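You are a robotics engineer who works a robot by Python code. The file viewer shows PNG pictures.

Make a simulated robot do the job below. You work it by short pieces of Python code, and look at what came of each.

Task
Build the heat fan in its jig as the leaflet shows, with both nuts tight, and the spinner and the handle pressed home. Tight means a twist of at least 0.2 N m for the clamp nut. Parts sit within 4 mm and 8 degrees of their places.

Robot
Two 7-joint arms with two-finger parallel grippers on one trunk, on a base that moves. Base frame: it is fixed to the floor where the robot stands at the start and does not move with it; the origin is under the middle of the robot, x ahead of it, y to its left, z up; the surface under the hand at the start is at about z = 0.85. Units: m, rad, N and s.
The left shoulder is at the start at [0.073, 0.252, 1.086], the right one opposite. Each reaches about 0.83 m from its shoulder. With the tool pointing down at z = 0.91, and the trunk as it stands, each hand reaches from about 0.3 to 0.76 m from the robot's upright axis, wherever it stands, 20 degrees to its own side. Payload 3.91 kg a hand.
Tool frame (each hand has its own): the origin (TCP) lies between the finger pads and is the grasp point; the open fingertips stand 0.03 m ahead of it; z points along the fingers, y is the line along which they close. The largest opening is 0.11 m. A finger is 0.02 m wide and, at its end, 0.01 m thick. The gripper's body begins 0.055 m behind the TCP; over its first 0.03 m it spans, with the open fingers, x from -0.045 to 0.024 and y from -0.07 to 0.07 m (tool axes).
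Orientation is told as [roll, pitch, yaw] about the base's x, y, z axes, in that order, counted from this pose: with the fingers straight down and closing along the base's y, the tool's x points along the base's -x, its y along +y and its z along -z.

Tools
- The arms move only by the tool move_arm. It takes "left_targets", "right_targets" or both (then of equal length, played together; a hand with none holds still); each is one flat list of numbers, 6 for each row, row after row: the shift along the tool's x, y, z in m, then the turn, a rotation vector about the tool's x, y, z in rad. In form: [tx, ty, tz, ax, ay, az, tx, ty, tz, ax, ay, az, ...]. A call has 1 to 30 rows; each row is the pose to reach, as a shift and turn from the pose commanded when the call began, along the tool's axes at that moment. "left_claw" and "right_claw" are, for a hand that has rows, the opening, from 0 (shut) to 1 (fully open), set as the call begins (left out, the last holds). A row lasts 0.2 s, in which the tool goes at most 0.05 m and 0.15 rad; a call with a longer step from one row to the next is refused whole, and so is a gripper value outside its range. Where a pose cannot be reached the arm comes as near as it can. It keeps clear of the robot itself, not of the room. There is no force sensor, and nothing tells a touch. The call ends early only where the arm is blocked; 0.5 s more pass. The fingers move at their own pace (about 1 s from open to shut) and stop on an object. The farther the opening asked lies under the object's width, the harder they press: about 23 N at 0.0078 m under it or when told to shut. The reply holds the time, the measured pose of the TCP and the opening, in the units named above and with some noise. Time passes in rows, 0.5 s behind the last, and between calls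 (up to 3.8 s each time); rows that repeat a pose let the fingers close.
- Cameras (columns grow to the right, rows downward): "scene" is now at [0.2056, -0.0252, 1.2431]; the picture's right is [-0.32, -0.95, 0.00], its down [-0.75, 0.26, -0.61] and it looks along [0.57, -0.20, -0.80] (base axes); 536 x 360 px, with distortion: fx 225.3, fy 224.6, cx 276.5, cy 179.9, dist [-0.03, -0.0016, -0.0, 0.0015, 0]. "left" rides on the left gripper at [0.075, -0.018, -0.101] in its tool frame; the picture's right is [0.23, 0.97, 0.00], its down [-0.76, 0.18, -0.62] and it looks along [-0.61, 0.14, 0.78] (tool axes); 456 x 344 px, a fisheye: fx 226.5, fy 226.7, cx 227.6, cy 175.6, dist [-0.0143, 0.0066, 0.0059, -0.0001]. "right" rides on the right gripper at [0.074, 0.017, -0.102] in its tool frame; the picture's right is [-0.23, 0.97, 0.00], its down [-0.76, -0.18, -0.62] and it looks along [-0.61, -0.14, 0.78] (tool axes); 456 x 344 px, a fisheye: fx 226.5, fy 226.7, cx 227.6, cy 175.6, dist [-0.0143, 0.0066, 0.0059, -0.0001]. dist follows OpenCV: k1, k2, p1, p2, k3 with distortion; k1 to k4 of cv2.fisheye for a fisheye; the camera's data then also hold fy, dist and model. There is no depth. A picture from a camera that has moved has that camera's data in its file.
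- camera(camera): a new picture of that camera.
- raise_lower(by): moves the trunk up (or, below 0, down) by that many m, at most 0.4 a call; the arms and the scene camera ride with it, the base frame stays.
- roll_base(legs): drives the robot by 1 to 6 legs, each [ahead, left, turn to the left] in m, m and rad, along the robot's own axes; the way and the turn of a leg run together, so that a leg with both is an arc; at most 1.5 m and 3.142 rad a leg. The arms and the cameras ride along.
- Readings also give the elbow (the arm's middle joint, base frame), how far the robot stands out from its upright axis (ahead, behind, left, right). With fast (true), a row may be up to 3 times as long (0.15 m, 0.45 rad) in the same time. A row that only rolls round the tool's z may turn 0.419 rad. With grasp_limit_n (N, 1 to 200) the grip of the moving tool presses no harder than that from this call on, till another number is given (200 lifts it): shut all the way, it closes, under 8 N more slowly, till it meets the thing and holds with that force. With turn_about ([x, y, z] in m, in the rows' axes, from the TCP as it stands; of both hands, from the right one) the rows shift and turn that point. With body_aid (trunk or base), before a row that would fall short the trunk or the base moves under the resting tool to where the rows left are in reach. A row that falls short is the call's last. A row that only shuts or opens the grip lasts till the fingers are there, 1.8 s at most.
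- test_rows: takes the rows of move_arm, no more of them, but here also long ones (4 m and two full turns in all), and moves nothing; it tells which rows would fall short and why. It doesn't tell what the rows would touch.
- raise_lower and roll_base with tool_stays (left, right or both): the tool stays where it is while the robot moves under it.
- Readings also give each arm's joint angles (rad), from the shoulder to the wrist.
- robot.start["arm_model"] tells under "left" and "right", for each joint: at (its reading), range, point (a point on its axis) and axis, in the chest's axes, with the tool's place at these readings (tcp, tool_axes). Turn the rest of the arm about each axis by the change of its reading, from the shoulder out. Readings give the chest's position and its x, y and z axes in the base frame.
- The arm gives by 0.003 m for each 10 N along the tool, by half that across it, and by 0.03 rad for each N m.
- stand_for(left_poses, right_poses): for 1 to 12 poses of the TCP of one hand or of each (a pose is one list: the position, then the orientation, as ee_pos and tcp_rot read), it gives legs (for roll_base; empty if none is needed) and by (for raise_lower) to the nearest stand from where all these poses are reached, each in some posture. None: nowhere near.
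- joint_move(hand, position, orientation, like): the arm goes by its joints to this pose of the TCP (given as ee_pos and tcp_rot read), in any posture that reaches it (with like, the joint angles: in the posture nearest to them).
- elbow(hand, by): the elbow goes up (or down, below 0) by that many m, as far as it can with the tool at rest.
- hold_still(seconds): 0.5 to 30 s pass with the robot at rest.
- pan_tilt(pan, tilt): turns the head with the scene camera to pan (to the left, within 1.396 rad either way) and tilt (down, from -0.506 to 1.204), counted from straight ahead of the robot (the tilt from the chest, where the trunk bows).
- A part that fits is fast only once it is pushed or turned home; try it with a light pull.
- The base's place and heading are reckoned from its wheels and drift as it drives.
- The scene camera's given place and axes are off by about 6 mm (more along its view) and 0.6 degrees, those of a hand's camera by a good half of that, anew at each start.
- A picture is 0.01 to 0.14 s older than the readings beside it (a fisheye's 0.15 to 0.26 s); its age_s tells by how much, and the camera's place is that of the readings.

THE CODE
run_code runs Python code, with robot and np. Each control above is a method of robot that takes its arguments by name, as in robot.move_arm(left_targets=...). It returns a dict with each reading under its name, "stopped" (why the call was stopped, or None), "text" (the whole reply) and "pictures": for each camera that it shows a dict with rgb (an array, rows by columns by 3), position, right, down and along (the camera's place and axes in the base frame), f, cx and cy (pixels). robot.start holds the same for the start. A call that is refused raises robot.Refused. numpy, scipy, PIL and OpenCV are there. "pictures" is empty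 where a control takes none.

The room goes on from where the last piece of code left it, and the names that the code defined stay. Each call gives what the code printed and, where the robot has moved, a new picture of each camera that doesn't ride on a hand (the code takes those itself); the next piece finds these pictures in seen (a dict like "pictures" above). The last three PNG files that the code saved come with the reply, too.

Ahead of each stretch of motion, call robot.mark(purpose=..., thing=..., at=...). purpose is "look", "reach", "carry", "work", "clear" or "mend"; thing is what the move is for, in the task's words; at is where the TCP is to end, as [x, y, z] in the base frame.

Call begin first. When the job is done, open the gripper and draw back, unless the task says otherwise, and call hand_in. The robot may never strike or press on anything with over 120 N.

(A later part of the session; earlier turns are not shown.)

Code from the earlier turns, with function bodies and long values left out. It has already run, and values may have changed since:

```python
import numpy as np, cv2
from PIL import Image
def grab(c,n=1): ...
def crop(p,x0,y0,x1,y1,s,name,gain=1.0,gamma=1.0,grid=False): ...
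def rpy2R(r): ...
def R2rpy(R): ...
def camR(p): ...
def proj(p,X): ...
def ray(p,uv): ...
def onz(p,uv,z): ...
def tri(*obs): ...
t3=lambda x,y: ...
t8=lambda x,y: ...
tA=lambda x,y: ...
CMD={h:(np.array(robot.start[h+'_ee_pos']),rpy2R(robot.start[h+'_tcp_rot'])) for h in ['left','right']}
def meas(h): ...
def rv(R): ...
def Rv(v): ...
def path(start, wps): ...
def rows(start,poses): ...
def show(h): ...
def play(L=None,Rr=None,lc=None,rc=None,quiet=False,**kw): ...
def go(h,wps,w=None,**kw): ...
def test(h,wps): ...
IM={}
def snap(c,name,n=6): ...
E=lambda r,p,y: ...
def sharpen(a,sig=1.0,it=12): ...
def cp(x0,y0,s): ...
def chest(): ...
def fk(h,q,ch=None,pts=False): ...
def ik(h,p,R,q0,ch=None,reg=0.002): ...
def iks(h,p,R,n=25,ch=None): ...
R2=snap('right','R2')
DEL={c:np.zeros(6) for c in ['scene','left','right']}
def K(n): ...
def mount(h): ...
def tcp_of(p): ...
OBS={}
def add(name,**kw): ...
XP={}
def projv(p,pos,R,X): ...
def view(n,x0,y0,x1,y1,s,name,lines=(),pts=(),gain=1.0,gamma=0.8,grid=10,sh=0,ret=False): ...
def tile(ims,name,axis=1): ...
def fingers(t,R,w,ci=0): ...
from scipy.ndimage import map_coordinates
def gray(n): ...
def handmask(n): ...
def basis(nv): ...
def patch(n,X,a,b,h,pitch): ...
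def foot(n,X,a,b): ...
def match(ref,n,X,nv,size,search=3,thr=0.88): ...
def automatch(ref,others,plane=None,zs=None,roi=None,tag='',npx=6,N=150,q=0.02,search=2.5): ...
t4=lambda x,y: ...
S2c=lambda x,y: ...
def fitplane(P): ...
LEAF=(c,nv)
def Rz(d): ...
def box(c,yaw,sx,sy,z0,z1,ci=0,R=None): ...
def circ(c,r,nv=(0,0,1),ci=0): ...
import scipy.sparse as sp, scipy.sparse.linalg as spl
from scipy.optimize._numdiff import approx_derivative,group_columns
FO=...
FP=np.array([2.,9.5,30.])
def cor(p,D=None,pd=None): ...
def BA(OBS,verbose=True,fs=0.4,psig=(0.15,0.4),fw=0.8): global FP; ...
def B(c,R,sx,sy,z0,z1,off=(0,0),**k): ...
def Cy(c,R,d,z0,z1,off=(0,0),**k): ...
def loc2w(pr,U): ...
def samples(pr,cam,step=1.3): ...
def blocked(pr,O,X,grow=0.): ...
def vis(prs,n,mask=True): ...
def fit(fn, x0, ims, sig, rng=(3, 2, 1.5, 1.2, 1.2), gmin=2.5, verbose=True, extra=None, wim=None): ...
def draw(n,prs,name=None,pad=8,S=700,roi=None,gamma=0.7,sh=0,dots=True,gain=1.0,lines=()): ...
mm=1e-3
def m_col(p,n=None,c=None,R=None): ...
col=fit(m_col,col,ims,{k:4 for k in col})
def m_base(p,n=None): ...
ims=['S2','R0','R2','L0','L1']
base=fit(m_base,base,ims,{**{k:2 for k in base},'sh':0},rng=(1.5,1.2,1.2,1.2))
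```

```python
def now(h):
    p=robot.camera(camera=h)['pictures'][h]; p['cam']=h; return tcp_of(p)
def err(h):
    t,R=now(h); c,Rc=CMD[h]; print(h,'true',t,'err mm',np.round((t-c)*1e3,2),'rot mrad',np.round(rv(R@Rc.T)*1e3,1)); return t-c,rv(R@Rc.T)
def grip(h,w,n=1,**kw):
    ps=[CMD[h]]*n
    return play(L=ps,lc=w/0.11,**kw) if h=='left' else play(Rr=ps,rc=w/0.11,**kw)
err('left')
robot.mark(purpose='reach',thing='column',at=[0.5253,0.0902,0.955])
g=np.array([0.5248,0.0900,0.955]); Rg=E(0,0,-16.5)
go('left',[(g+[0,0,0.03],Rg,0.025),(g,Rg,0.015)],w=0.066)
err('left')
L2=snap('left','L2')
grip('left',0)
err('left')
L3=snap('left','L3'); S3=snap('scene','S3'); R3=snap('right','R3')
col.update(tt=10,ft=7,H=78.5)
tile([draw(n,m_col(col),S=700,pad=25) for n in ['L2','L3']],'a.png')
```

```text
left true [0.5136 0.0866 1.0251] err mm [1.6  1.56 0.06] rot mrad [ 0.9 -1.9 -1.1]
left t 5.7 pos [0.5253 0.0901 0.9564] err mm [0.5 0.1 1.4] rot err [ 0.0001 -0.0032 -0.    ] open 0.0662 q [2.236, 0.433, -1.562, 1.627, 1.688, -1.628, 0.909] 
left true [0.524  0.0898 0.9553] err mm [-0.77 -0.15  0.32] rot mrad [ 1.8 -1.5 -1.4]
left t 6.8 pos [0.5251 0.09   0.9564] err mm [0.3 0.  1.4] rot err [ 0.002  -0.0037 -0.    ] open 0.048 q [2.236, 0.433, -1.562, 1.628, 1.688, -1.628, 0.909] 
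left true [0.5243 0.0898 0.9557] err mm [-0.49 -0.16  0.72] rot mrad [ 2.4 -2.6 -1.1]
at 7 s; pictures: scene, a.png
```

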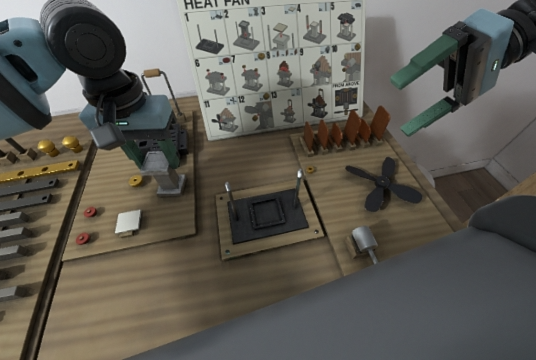

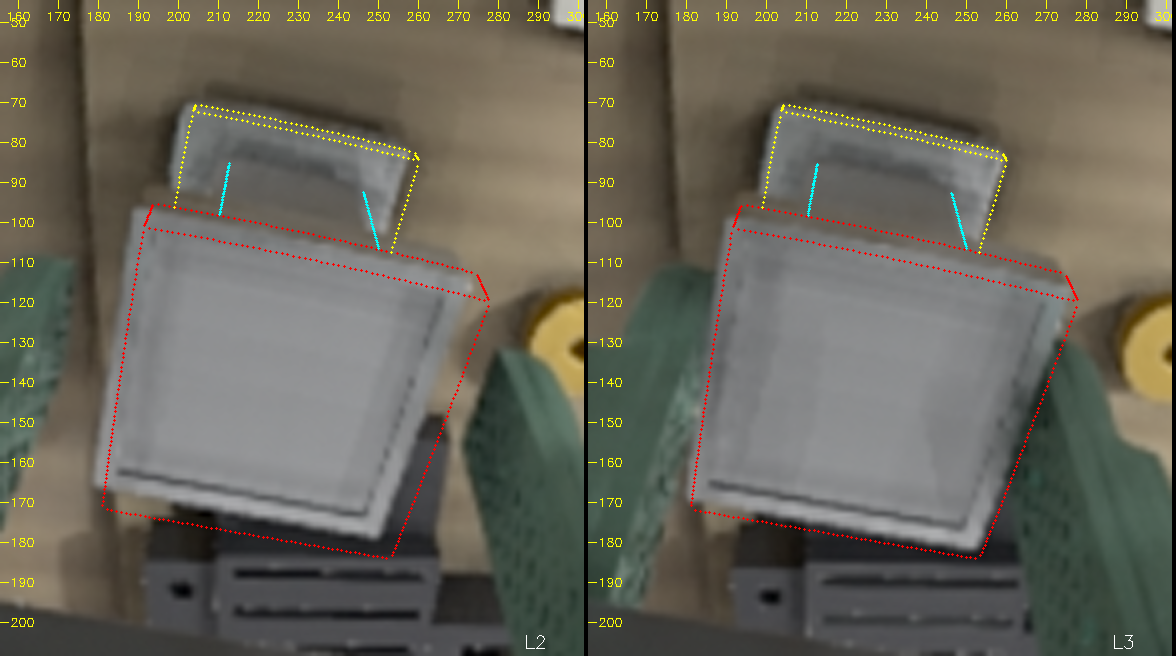

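```python
r=robot.camera(camera='left'); print(r['taken'],r['pictures']['left']['age_s'])
err('left')
L3b=snap('left','L3b')
print(np.abs(L3b['rgb']-L3['rgb']).mean(),np.abs(L3b['rgb']-L3['rgb']).max())
c2=fit(m_col,col,['L3b'],dict(x=3,y=3,z=3,yaw=2),rng=(4,3,2,1.5,1.5))
tile([draw(n,m_col(c2),S=700,pad=25) for n in ['L3b','R3']],'a.png')
for n in ['L2','L3','L3b']:
    automatch(n,['L1'],zs=[0.862,0.872,0.884],tag='t',npx=6,N=60,search=4)
    d=[OBS[k][n]-proj(K(n),tri((K(n),OBS[k][n]),(K('L1'),OBS[k]['L1']))[0])[0] for k in OBS if k.startswith('t'+n+'_')]
    print(n,np.median(d,0))
for k in [k for k in OBS if k.startswith('tL')]: del OBS[k]
```

```text
0.258
left true [0.5245 0.0899 0.9559] err mm [-0.29 -0.12  0.89] rot mrad [ 2.3 -2.9 -0.8]
0.37259206 2.1666718
x=523.50(0.07) y=89.63(0.05) z=940.73(0.14) yaw=-16.40(0.11) | n 374 med 0.26
L2 t matched 37
L2 [ 0.1212 -0.3095]
L3 t matched 37
L3 [ 0.1162 -0.4818]
L3b t matched 38
L3b [ 0.1269 -0.4064]
at 7 s; pictures: a.png
```

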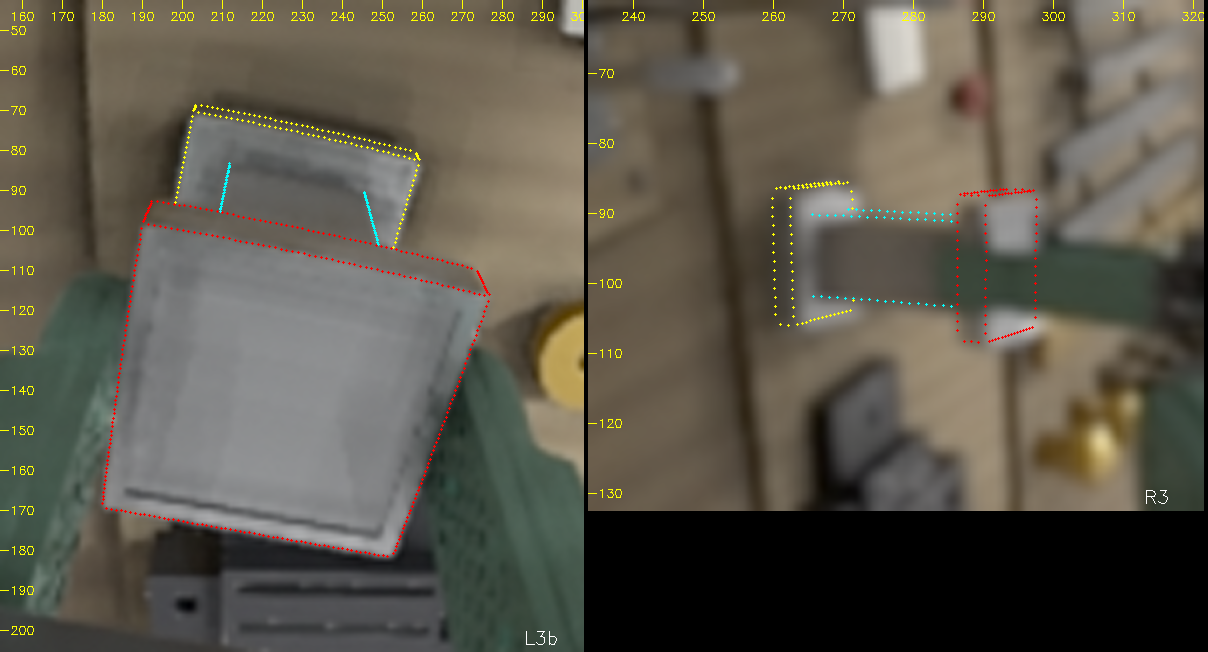

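```python
R3=snap('right','R3'); S3=snap('scene','S3')
print(R3['position']-R2['position'],np.abs(R3['rgb']-R2['rgb'])[20:200,20:200].mean())
def ecc(a,b,roi):
    x0,y0,x1,y1=roi; W=np.eye(2,3,dtype=np.float32)
    cv2.findTransformECC(gray(a)[y0:y1,x0:x1].copy(),gray(b)[y0:y1,x0:x1].copy(),W,cv2.MOTION_TRANSLATION); return W[:,2]
print(ecc('R2','R3',(30,60,140,145)),ecc('R2','R3',(160,30,240,125)),ecc('S2','S3',(210,150,400,240)),ecc('S0','S2',(210,150,400,240)))
print(ecc('L3','L3b',(20,10,150,100)),L3b['position']-L3['position'])
for k in ['L1','R1','R2','L2','S1','S2']: IM[k]['stale']=True
import inspect
src=inspect.getsource(BA) if False else None
def BA(OBS,verbose=True,fs=0.4,psig=(0.15,0.4),fw=0.8,showk=True):
    global FP
    names=[n for n in OBS if len(OBS[n])>=2]; cams=['scene','left','right']
    X0=np.array([tri(*[(K(k),uv) for k,uv in OBS[n].items()])[0] for n in names])
    by={}
    for i,n in enumerate(names):
        for k,uv in OBS[n].items(): by.setdefault(k,[]).append((i,uv))
    by={k:(np.array([a for a,b in v]),np.array([b for a,b in v])) for k,v in by.items()}
    ks=list(by); NC=21+6*len(ks)
    sig=np.r_[[6.]*3,[10.]*3,[4.]*3,[6.]*3,[4.]*3,[6.]*3,3,1,0.4,np.concatenate([[2.]*3+[6.]*3 if IM[k].get('stale') and IM[k]['cam']!='scene' else [psig[0]]*3+[psig[1]]*3 for k in ks])]
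    mu=np.zeros(NC); mu[18:21]=[0,10,30]
    TC={k:tcp_of(k) for k in set(f[1] for f in FO)}
    def f(x):
        D={c:x[6*i:6*i+6]*1e-3 for i,c in enumerate(cams)}; X=X0+x[NC:].reshape(-1,3)*1e-3
        o=[(proj(cor(IM[k],D,x[21+6*j:27+6*j]*1e-3),X[by[k][0]])-by[k][1]).ravel() for j,k in enumerate(ks)]
        dl,a,zt=x[18:21]*1e-3
        for k,kh,w,s,nf,uv in FO:
            t,R=TC[kh]; o.append((proj(cor(IM[k],D,np.zeros(6)),t+R@np.array([nf*a,s*(w+dl)/2,zt]))[0]-uv)*fw)
        return np.concatenate(o+[(x[:NC]-mu)/sig*0.3])
    m1=sum(len(v[0]) for v in by.values())*2; m2=2*len(FO); I=[];Jx=[]; r=0
    for j,k in enumerate(ks):
        c=cams.index(IM[k]['cam'])
        for i in by[k][0]:
            cs=list(range(6*c,6*c+6))+list(range(21+6*j,27+6*j))+[NC+3*i,NC+3*i+1,NC+3*i+2]
            I+=[r]*15+[r+1]*15; Jx+=cs*2; r+=2
    for i in range(m2): I+=[r]*21; Jx+=list(range(21)); r+=1
    for i in range(NC): I.append(r+i); Jx.append(i)
    A=sp.csc_matrix((np.ones(len(I)),(I,Jx)),shape=(m1+m2+NC,NC+3*len(names)))
    x=np.r_[np.concatenate([DEL[c] for c in cams])*1e3,FP,np.concatenate([IM[k].get('pd',np.zeros(6)) for k in ks])*1e3,np.zeros(3*len(names))]
    g=np.r_[np.arange(21),np.tile(21+np.arange(6),len(ks)),np.tile(27+np.arange(3),len(names))]
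    for it in range(10):
        e=f(x); J=approx_derivative(f,x,method='2-point',abs_step=1e-3,sparsity=(A,g))
        n2=np.repeat((e[:m1].reshape(-1,2)**2).sum(1),2); w=np.r_[1/(1+n2/fs**2) if it>2 else 1/np.sqrt(1+n2/fs**2),np.ones(m2+NC)]
        H=(J.T@sp.diags(w)@J+1e-6*sp.eye(len(x))).tocsc(); x=x-spl.spsolve(H,J.T@(w*e))
    e=f(x)
    for i,c in enumerate(cams): DEL[c]=x[6*i:6*i+6]*1e-3
    FP=x[18:21].copy()
    for j,k in enumerate(ks): IM[k]['pd']=x[21+6*j:27+6*j]*1e-3
    for n,X in zip(names,X0+x[NC:].reshape(-1,3)*1e-3): XP[n]=X
    cov=spl.splu(H).solve(np.eye(len(x),21))[:21]; sd=np.sqrt(np.diag(cov))*0.3
    if verbose:
        for i,c in enumerate(cams): print(c,np.round(DEL[c]*1e3,2),'sd',np.round(sd[6*i:6*i+6],2))
        print('finger',FP,'max res',np.round(np.abs(e[m1:m1+m2]).max()/fw,1)); r=0
        for k in ks:
            n=len(by[k][0]); ee=e[r:r+2*n].reshape(-1,2); r+=2*n
            if showk: print(k,n,'med %.2f'%np.median(np.linalg.norm(ee,axis=1)),np.round(IM[k]['pd']*1e3,1))
def track(n,refs=None,excl=(),search=3,keys=None,npx=6):
    # find the known static points in a new picture
    cnt=0
    for k in (keys or list(OBS)):
        if k not in XP or n in OBS[k] or k in MOVED: continue
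        X=XP[k]; nv=LEAF[1] if k.startswith('lf') else np.array([0,0,1.]); c=K(n)
        uv=proj(c,X)[0]; H,W=c['rgb'].shape[:2]
        if not(5<uv[0]<W-5 and 5<uv[1]<H-5) or not handmask(n)[int(uv[1]),int(uv[0])]: continue
        d=X-c['position']; cand=[r for r in OBS[k] if (refs is None or r in refs)]
        if not cand: continue
        def cost(r):
            e=X-K(r)['position']; return np.arccos(min(1,d@e/np.linalg.norm(d)/np.linalg.norm(e)))+0.5*abs(np.log(np.linalg.norm(d)/np.linalg.norm(e)))
        ref=min(cand,key=cost); cr=K(ref); dr=ray(cr,OBS[k][ref]); t=(X-cr['position'])@nv/(dr@nv)
        if t<=0: continue
        r=match(ref,n,cr['position']+dr*t,nv,npx*max(t,0.7*np.linalg.norm(d))/226,search,0.9)
        if r: OBS[k][n]=r[0]; cnt+=1
    print(n,'tracked',cnt)
MOVED=set(k for k in XP if np.hypot(*(XP[k][:2]-[.525,.09]))<0.045)
for n in ['R3','L3b','S3']: track(n)
automatch('L3b',['L1','L0','S3'],zs=[0.862,0.872,0.884],tag='h',npx=7,N=80,search=3,roi=[(0,0),(456,0),(456,344),(290,344),(290,50),(160,50),(160,344),(0,344)])
FO=[(f[0].replace('S2','S3'),'R3')+f[2:] if f[1]=='R2' else f for f in FO]
BA(OBS)
col=fit(m_col,col,['S2','L0','L1','R0','R2'],dict(x=3,y=3,z=3,yaw=2))
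c2=fit(m_col,col,['L3b'],dict(x=3,y=3,z=3,yaw=2),rng=(4,3,2,1.5,1.5))
base=fit(m_base,base,['S3','R0','R3','L0','L1'],dict(x=2,y=2,z=2,yaw=2,bx=2,by=2,sp=2),rng=(1.5,1.2,1.2,1.2))
```

```text
[0.0001 0.     0.0001] 2.6380417
[ 0.343 -1.009] [ 0.2925 -0.5506] [ 0.0746 -0.345 ] [-0.0197  0.1207]
[-0.0024  0.0009] [0. 0. 0.]
R3 tracked 48
L3b tracked 39
S3 tracked 146
L3b h matched 46
scene [ 1.35  4.55 -6.19 -6.8   7.96 -1.25] sd [0.61 0.55 0.45 1.32 1.25 0.74]
left [1.6  7.48 6.96 5.97 3.78 6.49] sd [0.23 0.29 0.49 1.24 1.28 0.85]
right [-1.56 -1.45  1.89 -4.    3.54 -1.01] sd [0.25 0.3  0.47 1.01 1.02 0.95]
finger [ 2.9069  9.8236 29.952 ] max res 0.6
S0 27 med 0.15 [-0.   0.   0.  -0.1 -0.   0.1]
L0 110 med 0.25 [ 0.1 -0.   0.1  0.1  0.   0.3]
R0 68 med 0.26 [-0.   0.1  0.1 -0.3 -0.  -0. ]
L1 143 med 0.13 [-1.3 -1.3 -0.6 -0.3 -1.9 -1.1]
R2 46 med 0.10 [-0.4 -0.8 -0.   0.1  0.8  0.8]
R3 48 med 0.16 [ 0.  -0.1 -0.1  0.2  0.  -0. ]
S3 179 med 0.13 [ 0.1  0.   0.  -0.   0.2  0.1]
L3b 85 med 0.14 [ 0.1  0.1 -0.1 -0.1  0.2 -0.3]
R1 47 med 0.04 [ 0.2 -0.3 -0.1  4.4  1.5  1.8]
S2 134 med 0.08 [ 0.1 -0.   0.   0.   0.2  0. ]
x=523.89(0.07) y=89.57(0.05) z=941.45(0.15) yaw=-16.61(0.14) | n 1155 med 0.25
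x=524.29(0.08) y=89.92(0.05) z=941.36(0.14) yaw=-16.41(0.11) | n 388 med 0.4
x=399.54(0.05) y=-75.68(0.06) z=861.45(0.15) yaw=-5.61(0.05) bx=90.40(0.16) by=141.51(0.15) sp=55.92(0.09) | n 2175 med 0.27
at 7 s; pictures: none, as the robot has not moved
```

```python
def ease(ps,start,k=(0.55,0.85,0.97,1.0)):
    # slow the last row down so that the hand is at rest for the pictures
    a=ps[-2] if len(ps)>1 else start; b=ps[-1]; d=rv(a[1].T@b[1])
    return ps[:-1]+[(a[0]+(b[0]-a[0])*s,a[1]@Rv(d*s)) for s in k]
def smooth(start,wps,v=0.04,w=0.13,rad=0.03,end=True):
    # rounded path through the waypoints, with a gentle start and stop
    P=[np.array(start[0],float)]+[np.array(x[0],float) for x in wps]; Rs=[start[1]]
    for x in wps: Rs.append(x[1] if x[1] is not None else Rs[-1])
    V=[x[2] if len(x)>2 else v for x in wps]
    L=[max(np.linalg.norm(P[i+1]-P[i]),np.linalg.norm(rv(Rs[i].T@Rs[i+1]))*V[i]/w,1e-6) for i in range(len(wps))]
    S=np.r_[0,np.cumsum(L)]
    def at(s):
        i=min(len(L)-1,max(0,np.searchsorted(S,s)-1)); u=(s-S[i])/L[i]
        return P[i]+(P[i+1]-P[i])*u,Rs[i]@Rv(rv(Rs[i].T@Rs[i+1])*u),V[i]
    def at2(s):
        p,R,vv=at(s)
        for i in range(1,len(L)):
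            r=min(rad,L[i-1]*0.45,L[i]*0.45)
            if abs(s-S[i])<r:
                u=(s-S[i]+r)/(2*r); a=at(S[i]-r)[0]; b=at(S[i]+r)[0]; p=(1-u)**2*a+2*u*(1-u)*P[i]+u*u*b
        return p,R,vv
    ss=np.linspace(0,S[-1],400); vv=np.array([at(s)[2] for s in ss]); ac=0.016
    vv[0]=0.003; 
    if end: vv[-1]=0.0005
    ds=ss[1]
    for i in range(1,400): vv[i]=min(vv[i],np.sqrt(vv[i-1]**2+2*ac*ds))
    for i in range(398,-1,-1): vv[i]=min(vv[i],np.sqrt(vv[i+1]**2+2*ac*0.6*ds))
    T=np.r_[0,np.cumsum(ds/((vv[1:]+vv[:-1])/2))]; n=int(np.ceil(T[-1]))
    return [at2(np.interp(T[-1]*i/n,T,ss))[:2] for i in range(1,n+1)]
def mv(h,wps,w=None,v=0.04,rad=0.03,wr=0.13,**kw):
    ps=smooth(CMD[h],wps,v,wr,rad); c=None if w is None else w/0.11
    return play(L=ps,lc=c,**kw) if h=='left' else play(Rr=ps,rc=c,**kw)
def inhand(n,c,R):
    t,Rt=tcp_of(n); return Rt.T@(np.array(c)-t),Rt.T@R
def tool_for(H,c,R):
    Rt=R@H[1].T; return np.array(c)-Rt@H[0],Rt
def pose_of(p): return np.array([p['x'],p['y'],p['z']])*mm,Rz(p['yaw'])
Hcol=inhand('L3b',*pose_of(c2)); print(Hcol[0])
J=np.array([base['x'],base['y'],0])*mm; RJ=Rz(base['yaw'])
t,R=tool_for(Hcol,J+[0,0,0.953],RJ); print(t,R2rpy(R))
robot.mark(purpose='carry',thing='column',at=[float(t[0]),float(t[1]),0.955])
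mv('left',[(CMD['left'][0]+[0,0,0.03],None),([0.475,-0.07,0.985],R),(t+[0,0,0.012],R),(t,R,0.01)])
La=snap('left','La')
```

```text
[ 0.0004 -0.0001  0.0146]
[ 0.3999 -0.0756  0.9676] [ 0.003  -0.0023 -0.1   ]
left t 9.4 pos [ 0.4007 -0.0761  0.9678] err mm [ 0.8 -0.5  0.2] rot err [-0.0021 -0.0005  0.    ] open 0.048 q [2.285, 0.031, -1.532, 1.698, 1.751, -1.593, 1.573]
at 9 s; pictures: scene
```

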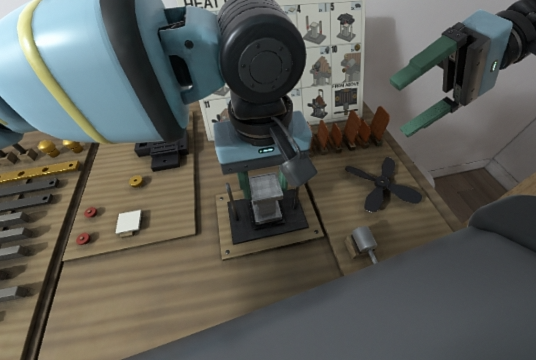

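```python
snap('left','L4'); snap('right','R4'); snap('scene','S4')
print(np.abs(IM['L4']['rgb']-La['rgb']).mean(),IM['L4']['position']-La['position']); del IM['La']
err('left')
t,R=tcp_of('L4'); cC,RC=t+R@Hcol[0],R@Hcol[1]; print(cC,rv(RC))
prs=m_col(col,c=cC,R=RC)+m_base(base)
tile([draw('L4',prs,S=1100,roi=(110,10,350,200),gamma=0.55),],'a.png')
tile([draw(n,prs,S=750,gamma=0.55) for n in ['S4','R4']],'b.png')
```

```text
3.2481742 [0. 0. 0.]
left true [ 0.4005 -0.075   0.9692] err mm [0.66 0.65 1.52] rot mrad [ 0.1 -2.6  1.1]
[ 0.4002 -0.075   0.9545] [ 0.0002 -0.0026 -0.0968]
at 9 s; pictures: a.png, b.png
```

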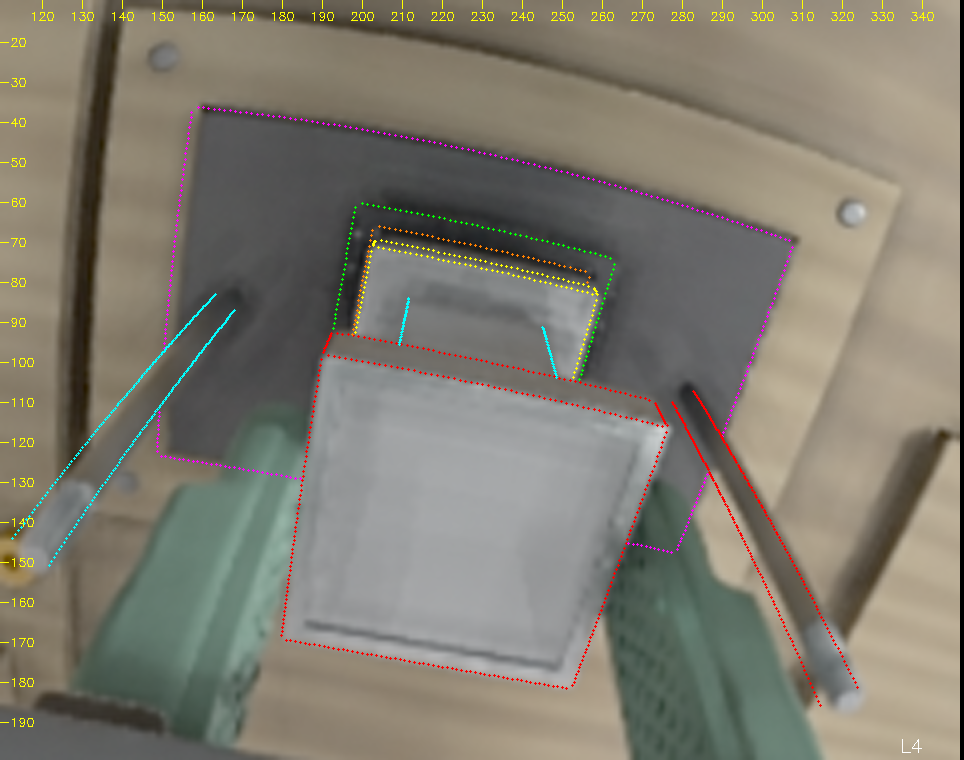

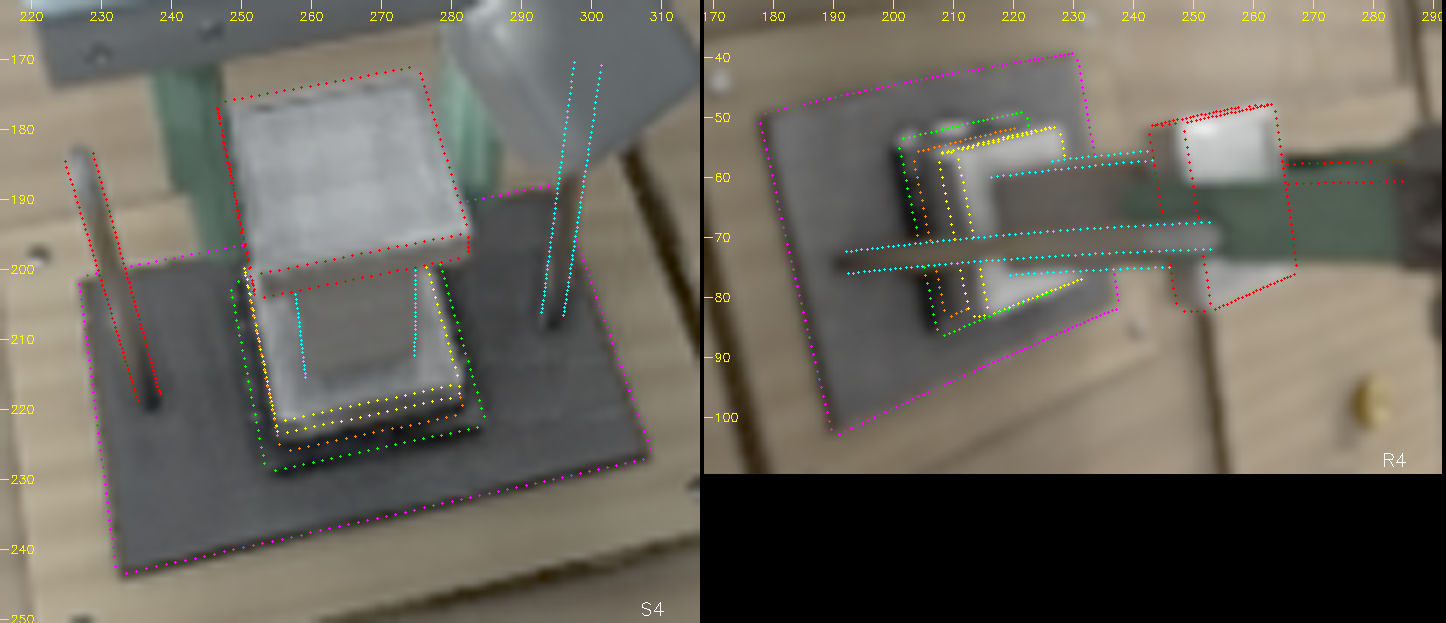

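```python
add('sNR',L4=(150.3,23.7),R4=(171.2,44.0)); add('sNL',L4=(322.3,62.8),S4=(227.3,251.3)); add('sFR',L4=(140.3,129.8),R4=(186.5,112.0))
for n in ['L4','R4','S4']: track(n)
automatch('L4',['S4','R4','R0','S3'],zs=[0.85,0.858,0.862],tag='h',npx=8,N=80,search=3,roi=[(0,0),(456,0),(456,344),(300,344),(280,80),(170,50),(160,344),(0,344)])
BA(OBS)
def m_both(p,n=None):
    c=np.array([p['cx'],p['cy'],p['cz']])*mm; R=Rv(np.radians([p['rx'],p['ry'],0]))@Rz(p['cyaw'])
    cl=m_col(col,c=c,R=R); cl[2]['sil']=True
    return cl+m_base(p)
t,R=tcp_of('L4'); cC,RC=t+R@Hcol[0],R@Hcol[1]
pb=dict(base,cx=cC[0]*1e3,cy=cC[1]*1e3,cz=cC[2]*1e3,rx=0,ry=-0.15,cyaw=-5.55)
for ims in (['L4'],['S4'],['R4'],['L4','S4','R4']):
    q=fit(m_both,pb,ims,dict(x=2,y=2,yaw=1,cx=2,cy=2,cyaw=1,**({'z':2,'cz':2,'rx':1,'ry':1,'bx':2,'by':2,'sp':1} if len(ims)>1 else {})),rng=(2,1.5,1.2,1.2))
```

```text
L4 tracked 49
R4 tracked 39
S4 tracked 124
L4 h matched 28
scene [ 0.13  4.85 -5.99 -6.69 10.2   0.18] sd [0.5  0.5  0.41 1.18 1.04 0.65]
left [1.74 7.3  6.87 6.16 0.62 7.93] sd [0.2  0.26 0.4  1.12 1.04 0.71]
right [-2.07 -1.25  1.92 -1.93  5.04  0.54] sd [0.24 0.28 0.41 0.91 0.9  0.85]
finger [ 3.1151  9.8671 30.1502] max res 0.7
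S0 27 med 0.14 [-0.  -0.   0.  -0.1 -0.   0.1]
L0 110 med 0.30 [ 0.2 -0.   0.1  0.1  0.6  0.4]
R0 89 med 0.29 [-0.   0.1  0.1 -0.4 -0.  -0.1]
L1 143 med 0.13 [-1.2 -1.4 -0.7 -0.5 -1.3 -1. ]
R2 46 med 0.13 [-0.9 -0.8  0.2  0.2  2.   1.8]
R3 48 med 0.18 [ 0.  -0.1 -0.   0.3  0.1  0. ]
S3 191 med 0.11 [ 0.   0.   0.  -0.   0.   0.1]
S4 141 med 0.11 [ 0.   0.  -0.  -0.1  0.1  0.2]
L4 80 med 0.27 [-0.3  0.1  0.  -0.1 -0.9 -0.1]
R4 44 med 0.17 [-0.  -0.1 -0.   0.1 -0.1  0.1]
L3b 85 med 0.20 [ 0.1  0.1 -0.2 -0.1  0.3 -0.3]
R1 47 med 0.04 [ 0.4 -0.2 -0.6  4.4  0.9  1.4]
S2 134 med 0.07 [ 0.   0.   0.   0.   0.1 -0. ]
x=399.17(0.04) y=-74.65(0.06) yaw=-6.12(0.06) cx=400.10(0.04) cy=-75.45(0.05) cyaw=-5.75(0.12) | n 1037 med 0.33
x=397.76(0.14) y=-75.22(0.10) yaw=-5.61(0.17) cx=399.54(0.18) cy=-75.39(0.16) cyaw=-5.97(0.46) | n 526 med 0.26
x=397.98(0.14) y=-76.83(0.20) yaw=-5.08(0.15) cx=399.31(0.11) cy=-77.18(0.34) cyaw=-6.79(0.37) | n 572 med 0.29
x=399.13(0.07) y=-75.05(0.04) z=859.55(0.16) yaw=-5.54(0.05) bx=91.61(0.15) by=141.66(0.14) sp=55.72(0.07) cx=399.94(0.07) cy=-75.56(0.06) cz=954.85(0.12) rx=0.13(0.09) ry=0.59(0.07) cyaw=-5.74(0.11) | n 2150 med 0.27
at 9 s; pictures: none, as the robot has not moved
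```

```python
c0,Rc=CMD['left']
tg=c0+[-0.0011,0.0003,-0.0165]
mv('left',[(c0+[-0.0011,0.0003,-0.005],Rc,0.005),(tg,Rc,0.005)],rad=0.002)
err('left')
```

```text
left t 10.5 pos [ 0.4011 -0.0744  0.9598] err mm [2.3 0.9 8.7] rot err [-0.0001 -0.0007 -0.002 ] open 0.0478 q [2.269, 0.031, -1.543, 1.703, 1.731, -1.585, 1.573] 
left true [ 0.401  -0.0757  0.9589] err mm [ 2.23 -0.34  7.76] rot mrad [ 0.5 -3.1 -0.6]
at 11 s; pictures: scene
```

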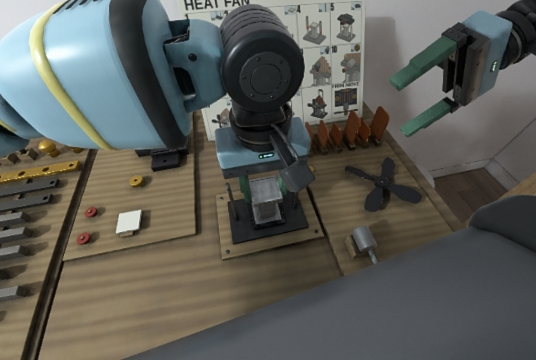

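```python
def snaps(k,cams='LRS'):
    for c in cams: snap({'L':'left','R':'right','S':'scene'}[c],c+str(k))
snaps(5)
t,R=tcp_of('L5'); cC,RC=t+R@Hcol[0],R@Hcol[1]; print(cC,rv(RC))
pb=dict(q,cx=cC[0]*1e3,cy=cC[1]*1e3,cz=cC[2]*1e3,rx=0,ry=0)
q=fit(m_both,pb,['L5','S5','R5'],dict(x=2,y=2,yaw=1,cx=2,cy=2,cyaw=1,cz=2,rx=1,ry=1),rng=(2,1.5,1.2,1.2))
prs=m_both(q)
tile([draw('L5',prs,S=800,roi=(170,40,290,130),gamma=0.5,dots=False),draw('S5',prs,S=700,roi=(235,170,300,240),gamma=0.5,dots=False)],'a.png')
tile([draw(n,prs,S=750,gamma=0.55) for n in ['S5','R5']],'b.png')
```

```text
[ 0.4007 -0.0755  0.9444] [ 0.0005 -0.0027 -0.0986]
x=399.47(0.04) y=-76.00(0.04) yaw=-5.78(0.05) cx=400.21(0.07) cy=-75.83(0.06) cz=944.69(0.12) rx=0.25(0.09) ry=0.49(0.10) cyaw=-5.68(0.12) | n 2091 med 0.34
at 11 s; pictures: a.png, b.png
```

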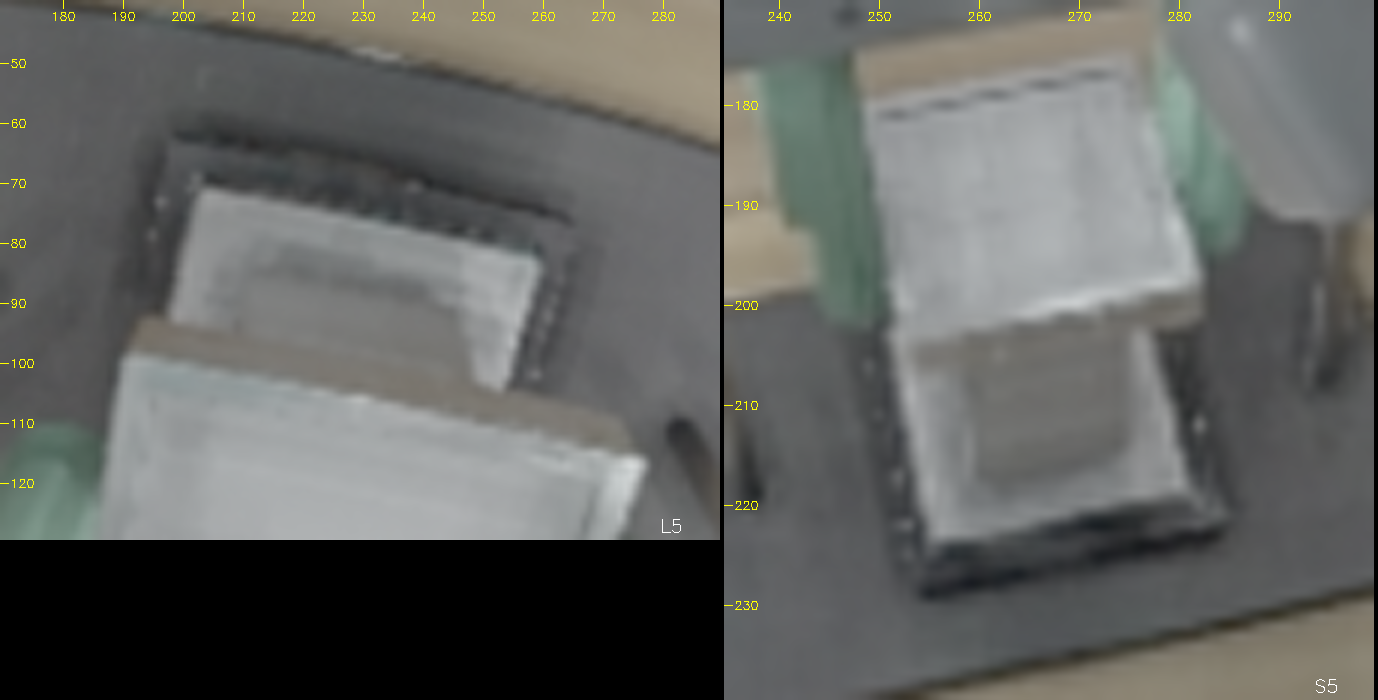

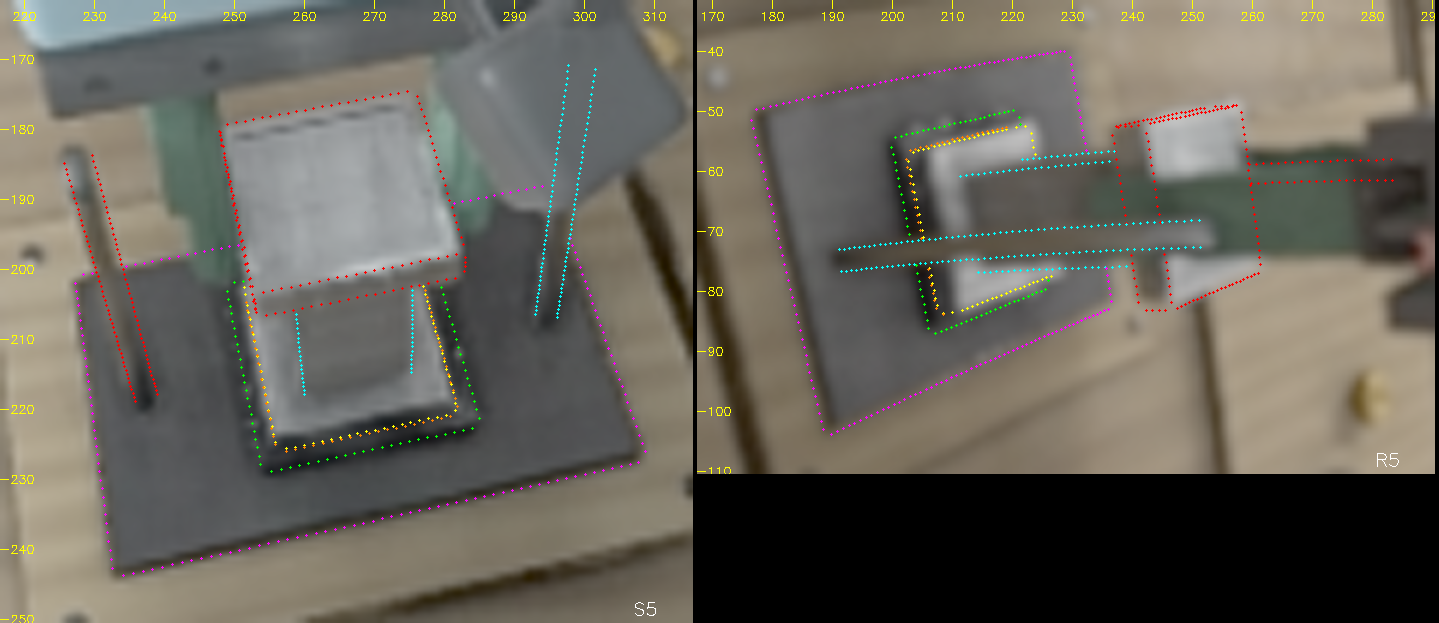

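```python
def ortho(n,c,sx,sy,z,pitch=0.0005,yaw=0,rgb=False):
    gx=np.arange(-sx/2,sx/2,pitch); gy=np.arange(-sy/2,sy/2,pitch); U,V=np.meshgrid(gx[::-1],gy[::-1],indexing='ij')
    X=np.array([c[0],c[1],z])+np.stack([U.ravel(),V.ravel(),0*U.ravel()],1)@Rz(yaw).T; uv=proj(K(n),X)
    if rgb: return np.stack([map_coordinates(IM[n]['rgb'][...,k],[uv[:,1],uv[:,0]],order=3,mode='nearest').reshape(U.shape) for k in range(3)],-1)
    return map_coordinates(gray(n),[uv[:,1],uv[:,0]],order=1).reshape(U.shape)
def sweep(a,b,c,sx,sy,zs):
    o=[]
    for z in zs:
        A,B_=[ortho(n,c,sx,sy,z,0.001) for n in (a,b)]
        A,B_=[cv2.GaussianBlur(x,(0,0),1.5)-cv2.GaussianBlur(x,(0,0),6) for x in (A,B_)]
        o.append(np.corrcoef(A.ravel(),B_.ravel())[0,1])
    i=np.argmax(o); return round(zs[i],4),round(o[i],2)
zs=np.arange(0.845,0.872,0.0005)
for a,b in [('L3b','S3'),('L1','S3'),('L0','S3'),('L0','L3b'),('L1','L3b')]:
    print(a,b,'tray',sweep(a,b,(0.455,0.085),0.05,0.05,zs),sweep(a,b,(0.61,0.205),0.08,0.04,zs),'table',sweep(a,b,(0.54,-0.05),0.1,0.08,zs))
print('right tray',sweep('R3','S3',(0.39,-0.215),0.07,0.04,zs),sweep('R0','S3',(0.39,-0.215),0.07,0.04,zs))
for n in ['sFL','sFR','sNL','sNR']: print(n,XP[n])
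tile([view('S2',150,180,195,202,16,None,ret=True,sh=0.6,grid=5),view('R3',252,82,280,112,14,None,ret=True,sh=1,grid=5),view('R0',345,90,380,125,12,None,ret=True,sh=1,grid=5)],'a.png')
tile([tile([view(n,244,208,292,234,14,None,ret=True,sh=0.6,grid=5,gamma=0.5) for n in ['S3','S5']],None),tile([view(n,192,45,232,92,12,None,ret=True,sh=1,grid=5,gamma=0.5) for n in ['R3','R4','R5']],None)],'b.png',0)
```

```text
L3b S3 tray (np.float64(0.87), np.float64(0.26)) (np.float64(0.86), np.float64(0.76)) table (np.float64(0.8535), np.float64(0.51))
L1 S3 tray (np.float64(0.861), np.float64(0.94)) (np.float64(0.865), np.float64(0.19)) table (np.float64(0.8535), np.float64(0.3))
L0 S3 tray (np.float64(0.8615), np.float64(0.94)) (np.float64(0.8615), np.float64(0.7)) table (np.float64(0.853), np.float64(0.4))
L0 L3b tray (np.float64(0.872), np.float64(-0.1)) (np.float64(0.86), np.float64(0.47)) table (np.float64(0.845), np.float64(0.61))
L1 L3b tray (np.float64(0.872), np.float64(-0.25)) (np.float64(0.865), np.float64(0.16)) table (np.float64(0.8495), np.float64(0.48))
right tray (np.float64(0.8605), np.float64(0.97)) (np.float64(0.861), np.float64(0.95))
sFL [ 0.4619 -0.0009  0.8614]
sFR [ 0.4465 -0.1621  0.8606]
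sNL [0.351  0.0108 0.8608]
sNR [ 0.3351 -0.1499  0.8615]
at 11 s; pictures: a.png, b.png
```

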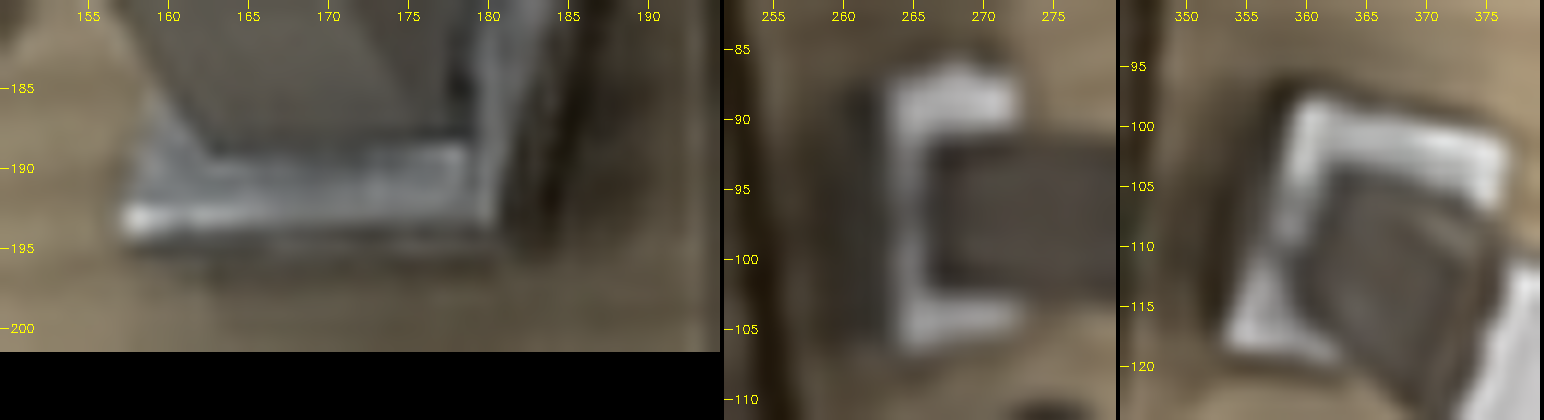

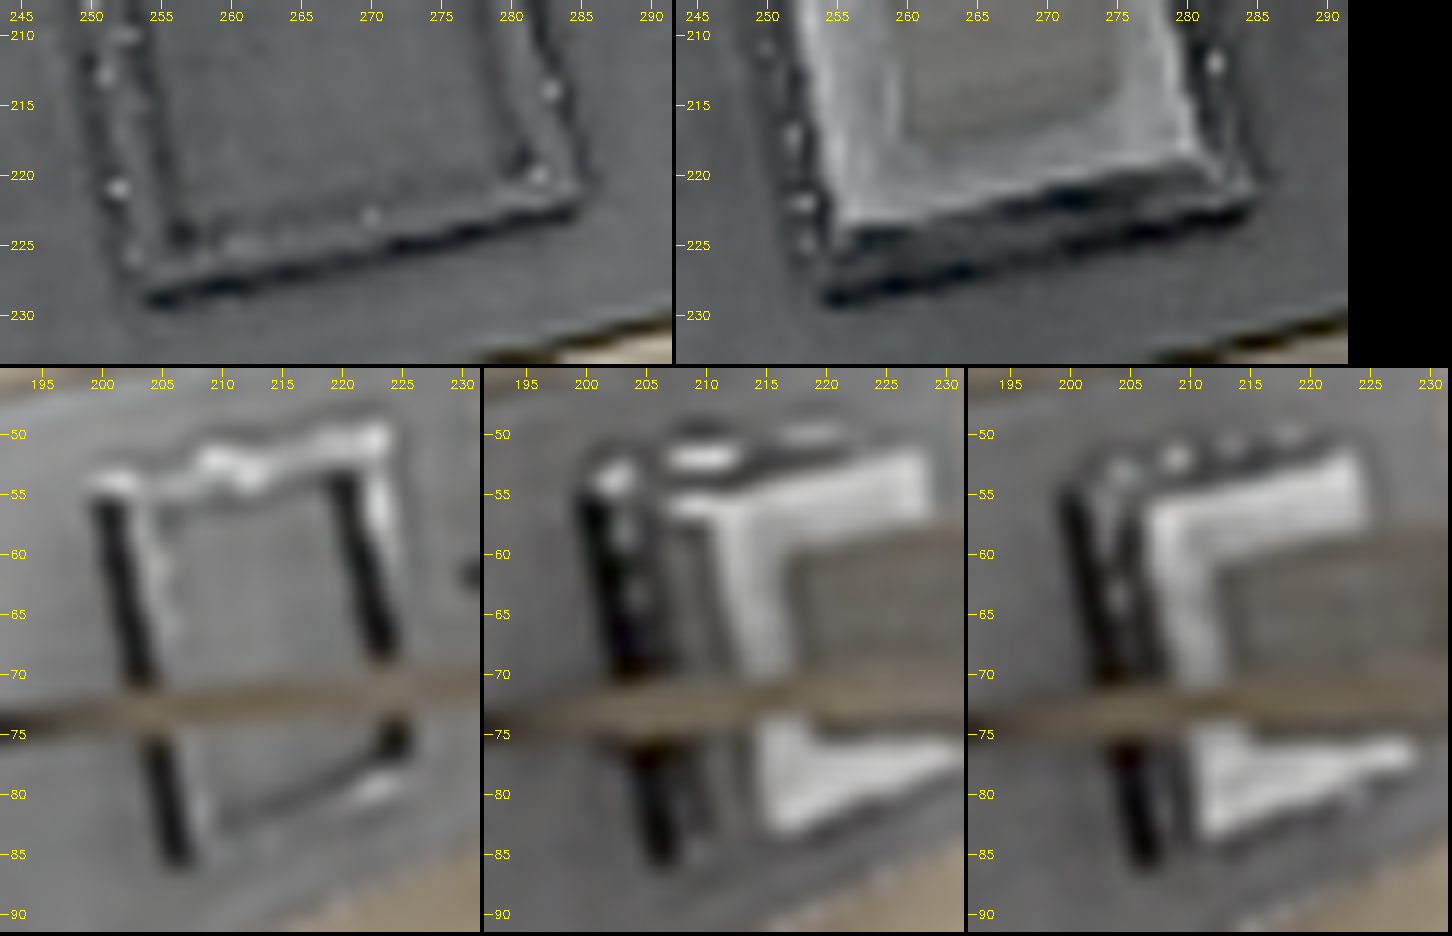

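```python
ZT=0.861
def m_mod(p,n=None,c=None,R=None):
    c=np.array([p['x'],p['y'],p['z']])*mm if c is None else c; R=Rz(p['yaw']) if R is None else R
    return [B(c,R,p['sx']*mm,p['sy']*mm,-p['t']*mm,0,sil=True)]
mod=dict(x=461,y=172,z=874,yaw=-6,sx=40,sy=40,t=0.0)
ims=['S3','L0','L1','L3b','R0','R3','S5']
mod=fit(m_mod,mod,ims,dict(x=3,y=3,z=3,yaw=3,sx=2,sy=2))
tile([draw(n,m_mod(mod),S=480,pad=10) for n in ['S5','L1','R3']],'a.png')
view('L5',170,85,290,195,9,'b.png',gamma=1.3,gain=1.2,sh=0.7)
```

```text
x=460.37(0.11) y=170.80(0.96) z=873.64(0.33) yaw=-5.57(0.22) sx=39.91(0.14) sy=39.72(1.90) | n 320 med 0.1
at 11 s; pictures: a.png, b.png
```

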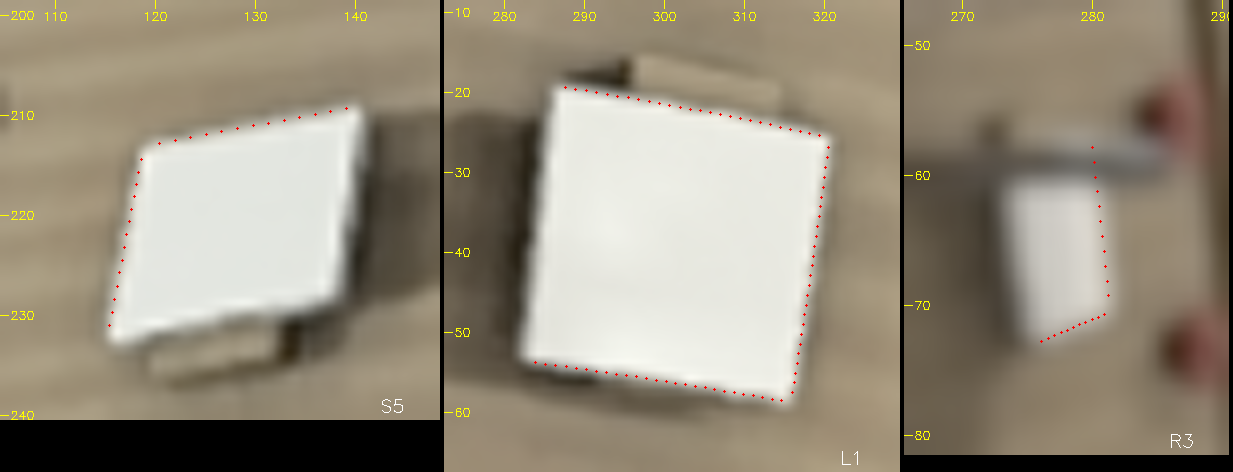

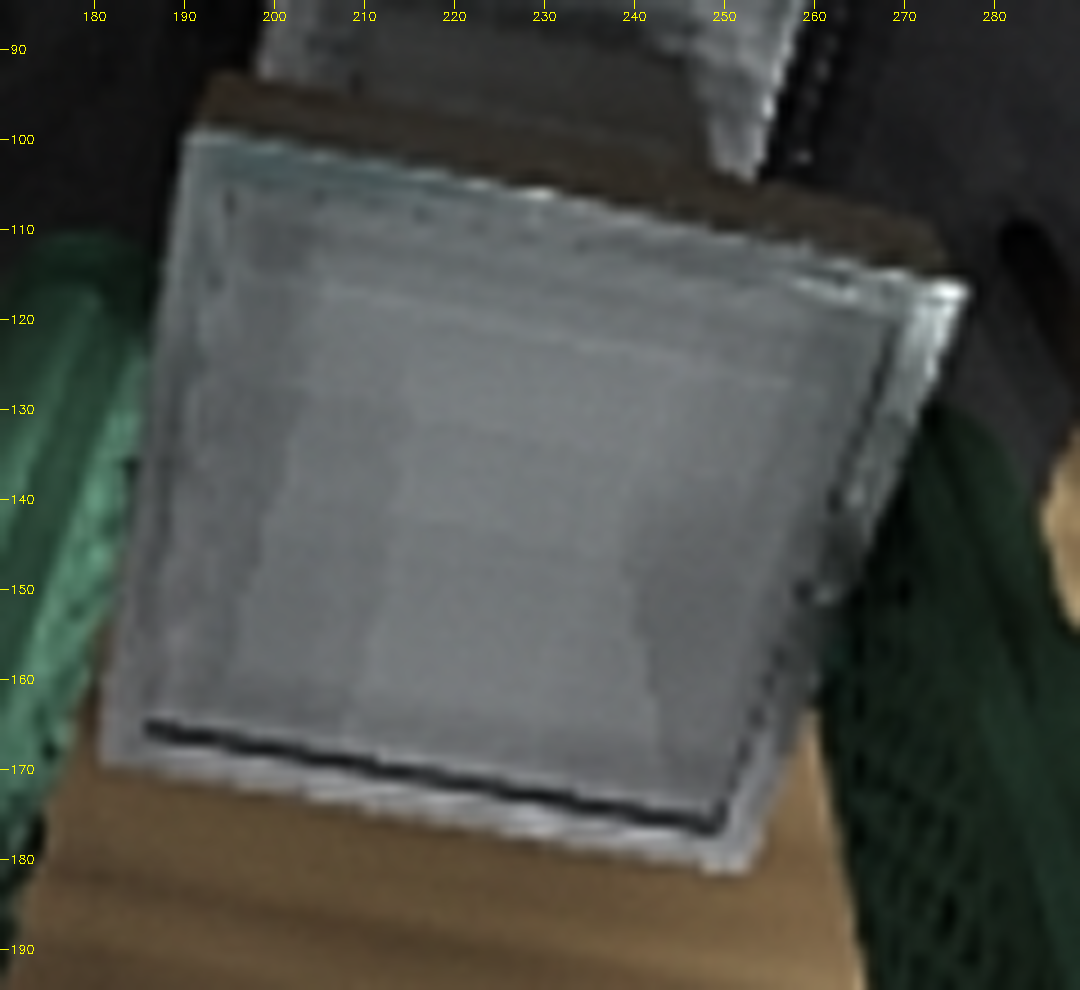

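```python
c0,Rc=CMD['left']
robot.mark(purpose='clear',thing='column',at=[0.40,-0.075,1.02])
play(L=[(c0+[0.001,0,0.004],Rc),(c0+[0.0012,0,0.007],Rc)],lc=0.058/0.11)
robot.mark(purpose='reach',thing='module',at=[0.4604,0.171,0.9006])
Rm=E(0,0,-5.6)
mv('left',[(c0+[0.001,0,0.075],Rm),([0.425,0.02,1.025],Rm),([0.4598,0.1705,0.95],Rm),([0.4598,0.1705,0.915],Rm,0.015)])
```

```text
left t 11.7 pos [ 0.4013 -0.0744  0.96  ] err mm [1.3 0.9 1.9] rot err [-0.0023 -0.0025  0.    ] open 0.0578 q [2.269, 0.033, -1.543, 1.705, 1.731, -1.585, 1.574] 
left t 15.0 pos [0.4608 0.1705 0.915 ] err mm [1. 0. 0.] rot err [ 0.0011  0.0009 -0.0043] open 0.0578 q [2.161, 0.738, -1.573, 2.002, 1.621, -1.587, 1.162]
at 15 s; pictures: scene
```

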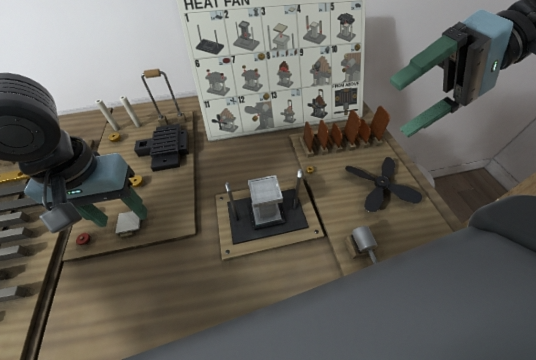

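```python
snaps(6); err('left')
MOVED|=set(k for k in XP if np.hypot(*(XP[k][:2]-[.40,-.075]))<0.04)
for n in ['L6','R6','S6']: track(n)
automatch('L6',['L1','L3b','S3','S4'],zs=[0.861,0.874,0.878],tag='h',npx=9,N=80,search=3)
BA(OBS,showk=False)
def m_mod(p,n=None,c=None,R=None):
    c=np.array([p['x'],p['y'],p['z']])*mm if c is None else c; R=Rz(p['yaw']) if R is None else R
    return [B(c,R,p['sx']*mm,p['sy']*mm,-p['t']*mm,0,sil=p['t']>0)]
mod['t']=3.0
mod=fit(m_mod,mod,['S3','L0','L1','L3b','R0','R3','S5','L6'],dict(x=3,y=3,z=3,yaw=3,sx=2,sy=2,t=2))
t,R=tcp_of('L6')
tile([draw('L6',m_mod(mod),S=900,pad=30,gamma=1.2,lines=fingers(t,R,0.061)),draw('R6',m_mod(mod),S=500,pad=14,sh=1,lines=fingers(t,R,0.061))],'a.png')
col.update(H=80,ft=8.7)
def m_cols(p,n=None):
    o=m_col(p); o[2]['only']=['top']; return o
colJ=fit(m_cols,dict(col,x=400.2,y=-75.5,z=944.5,yaw=-5.6),['S6','R6','L5'],dict(x=2,y=2,z=2,yaw=1),rng=(2,1.5,1.2,1.2))
tile([draw(n,m_cols(colJ),S=600) for n in ['S6','R6']],'b.png')
```

```text
left true [0.4601 0.1713 0.9155] err mm [0.33 0.81 0.49] rot mrad [ 1.6  0.6 -3.6]
L6 tracked 38
R6 tracked 46
S6 tracked 136
L6 h matched 26
scene [ 0.47  4.52 -6.35 -7.46  9.23  1.31] sd [0.44 0.43 0.37 1.   0.91 0.54]
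left [1.82 7.3  6.59 4.72 0.4  8.9 ] sd [0.18 0.24 0.37 0.97 0.87 0.62]
right [-2.38 -1.1   1.62 -1.93  5.44  1.22] sd [0.23 0.26 0.39 0.82 0.86 0.78]
finger [ 3.2567  9.9025 30.0046] max res 0.8
x=460.81(0.05) y=171.56(0.05) z=873.20(0.18) yaw=-5.76(0.14) sx=39.88(0.11) sy=39.99(0.10) t=0.43(0.28) | n 722 med 0.15
x=400.23(0.06) y=-75.49(0.05) z=944.82(0.11) yaw=-5.83(0.11) | n 817 med 0.29
at 15 s; pictures: a.png, b.png
```

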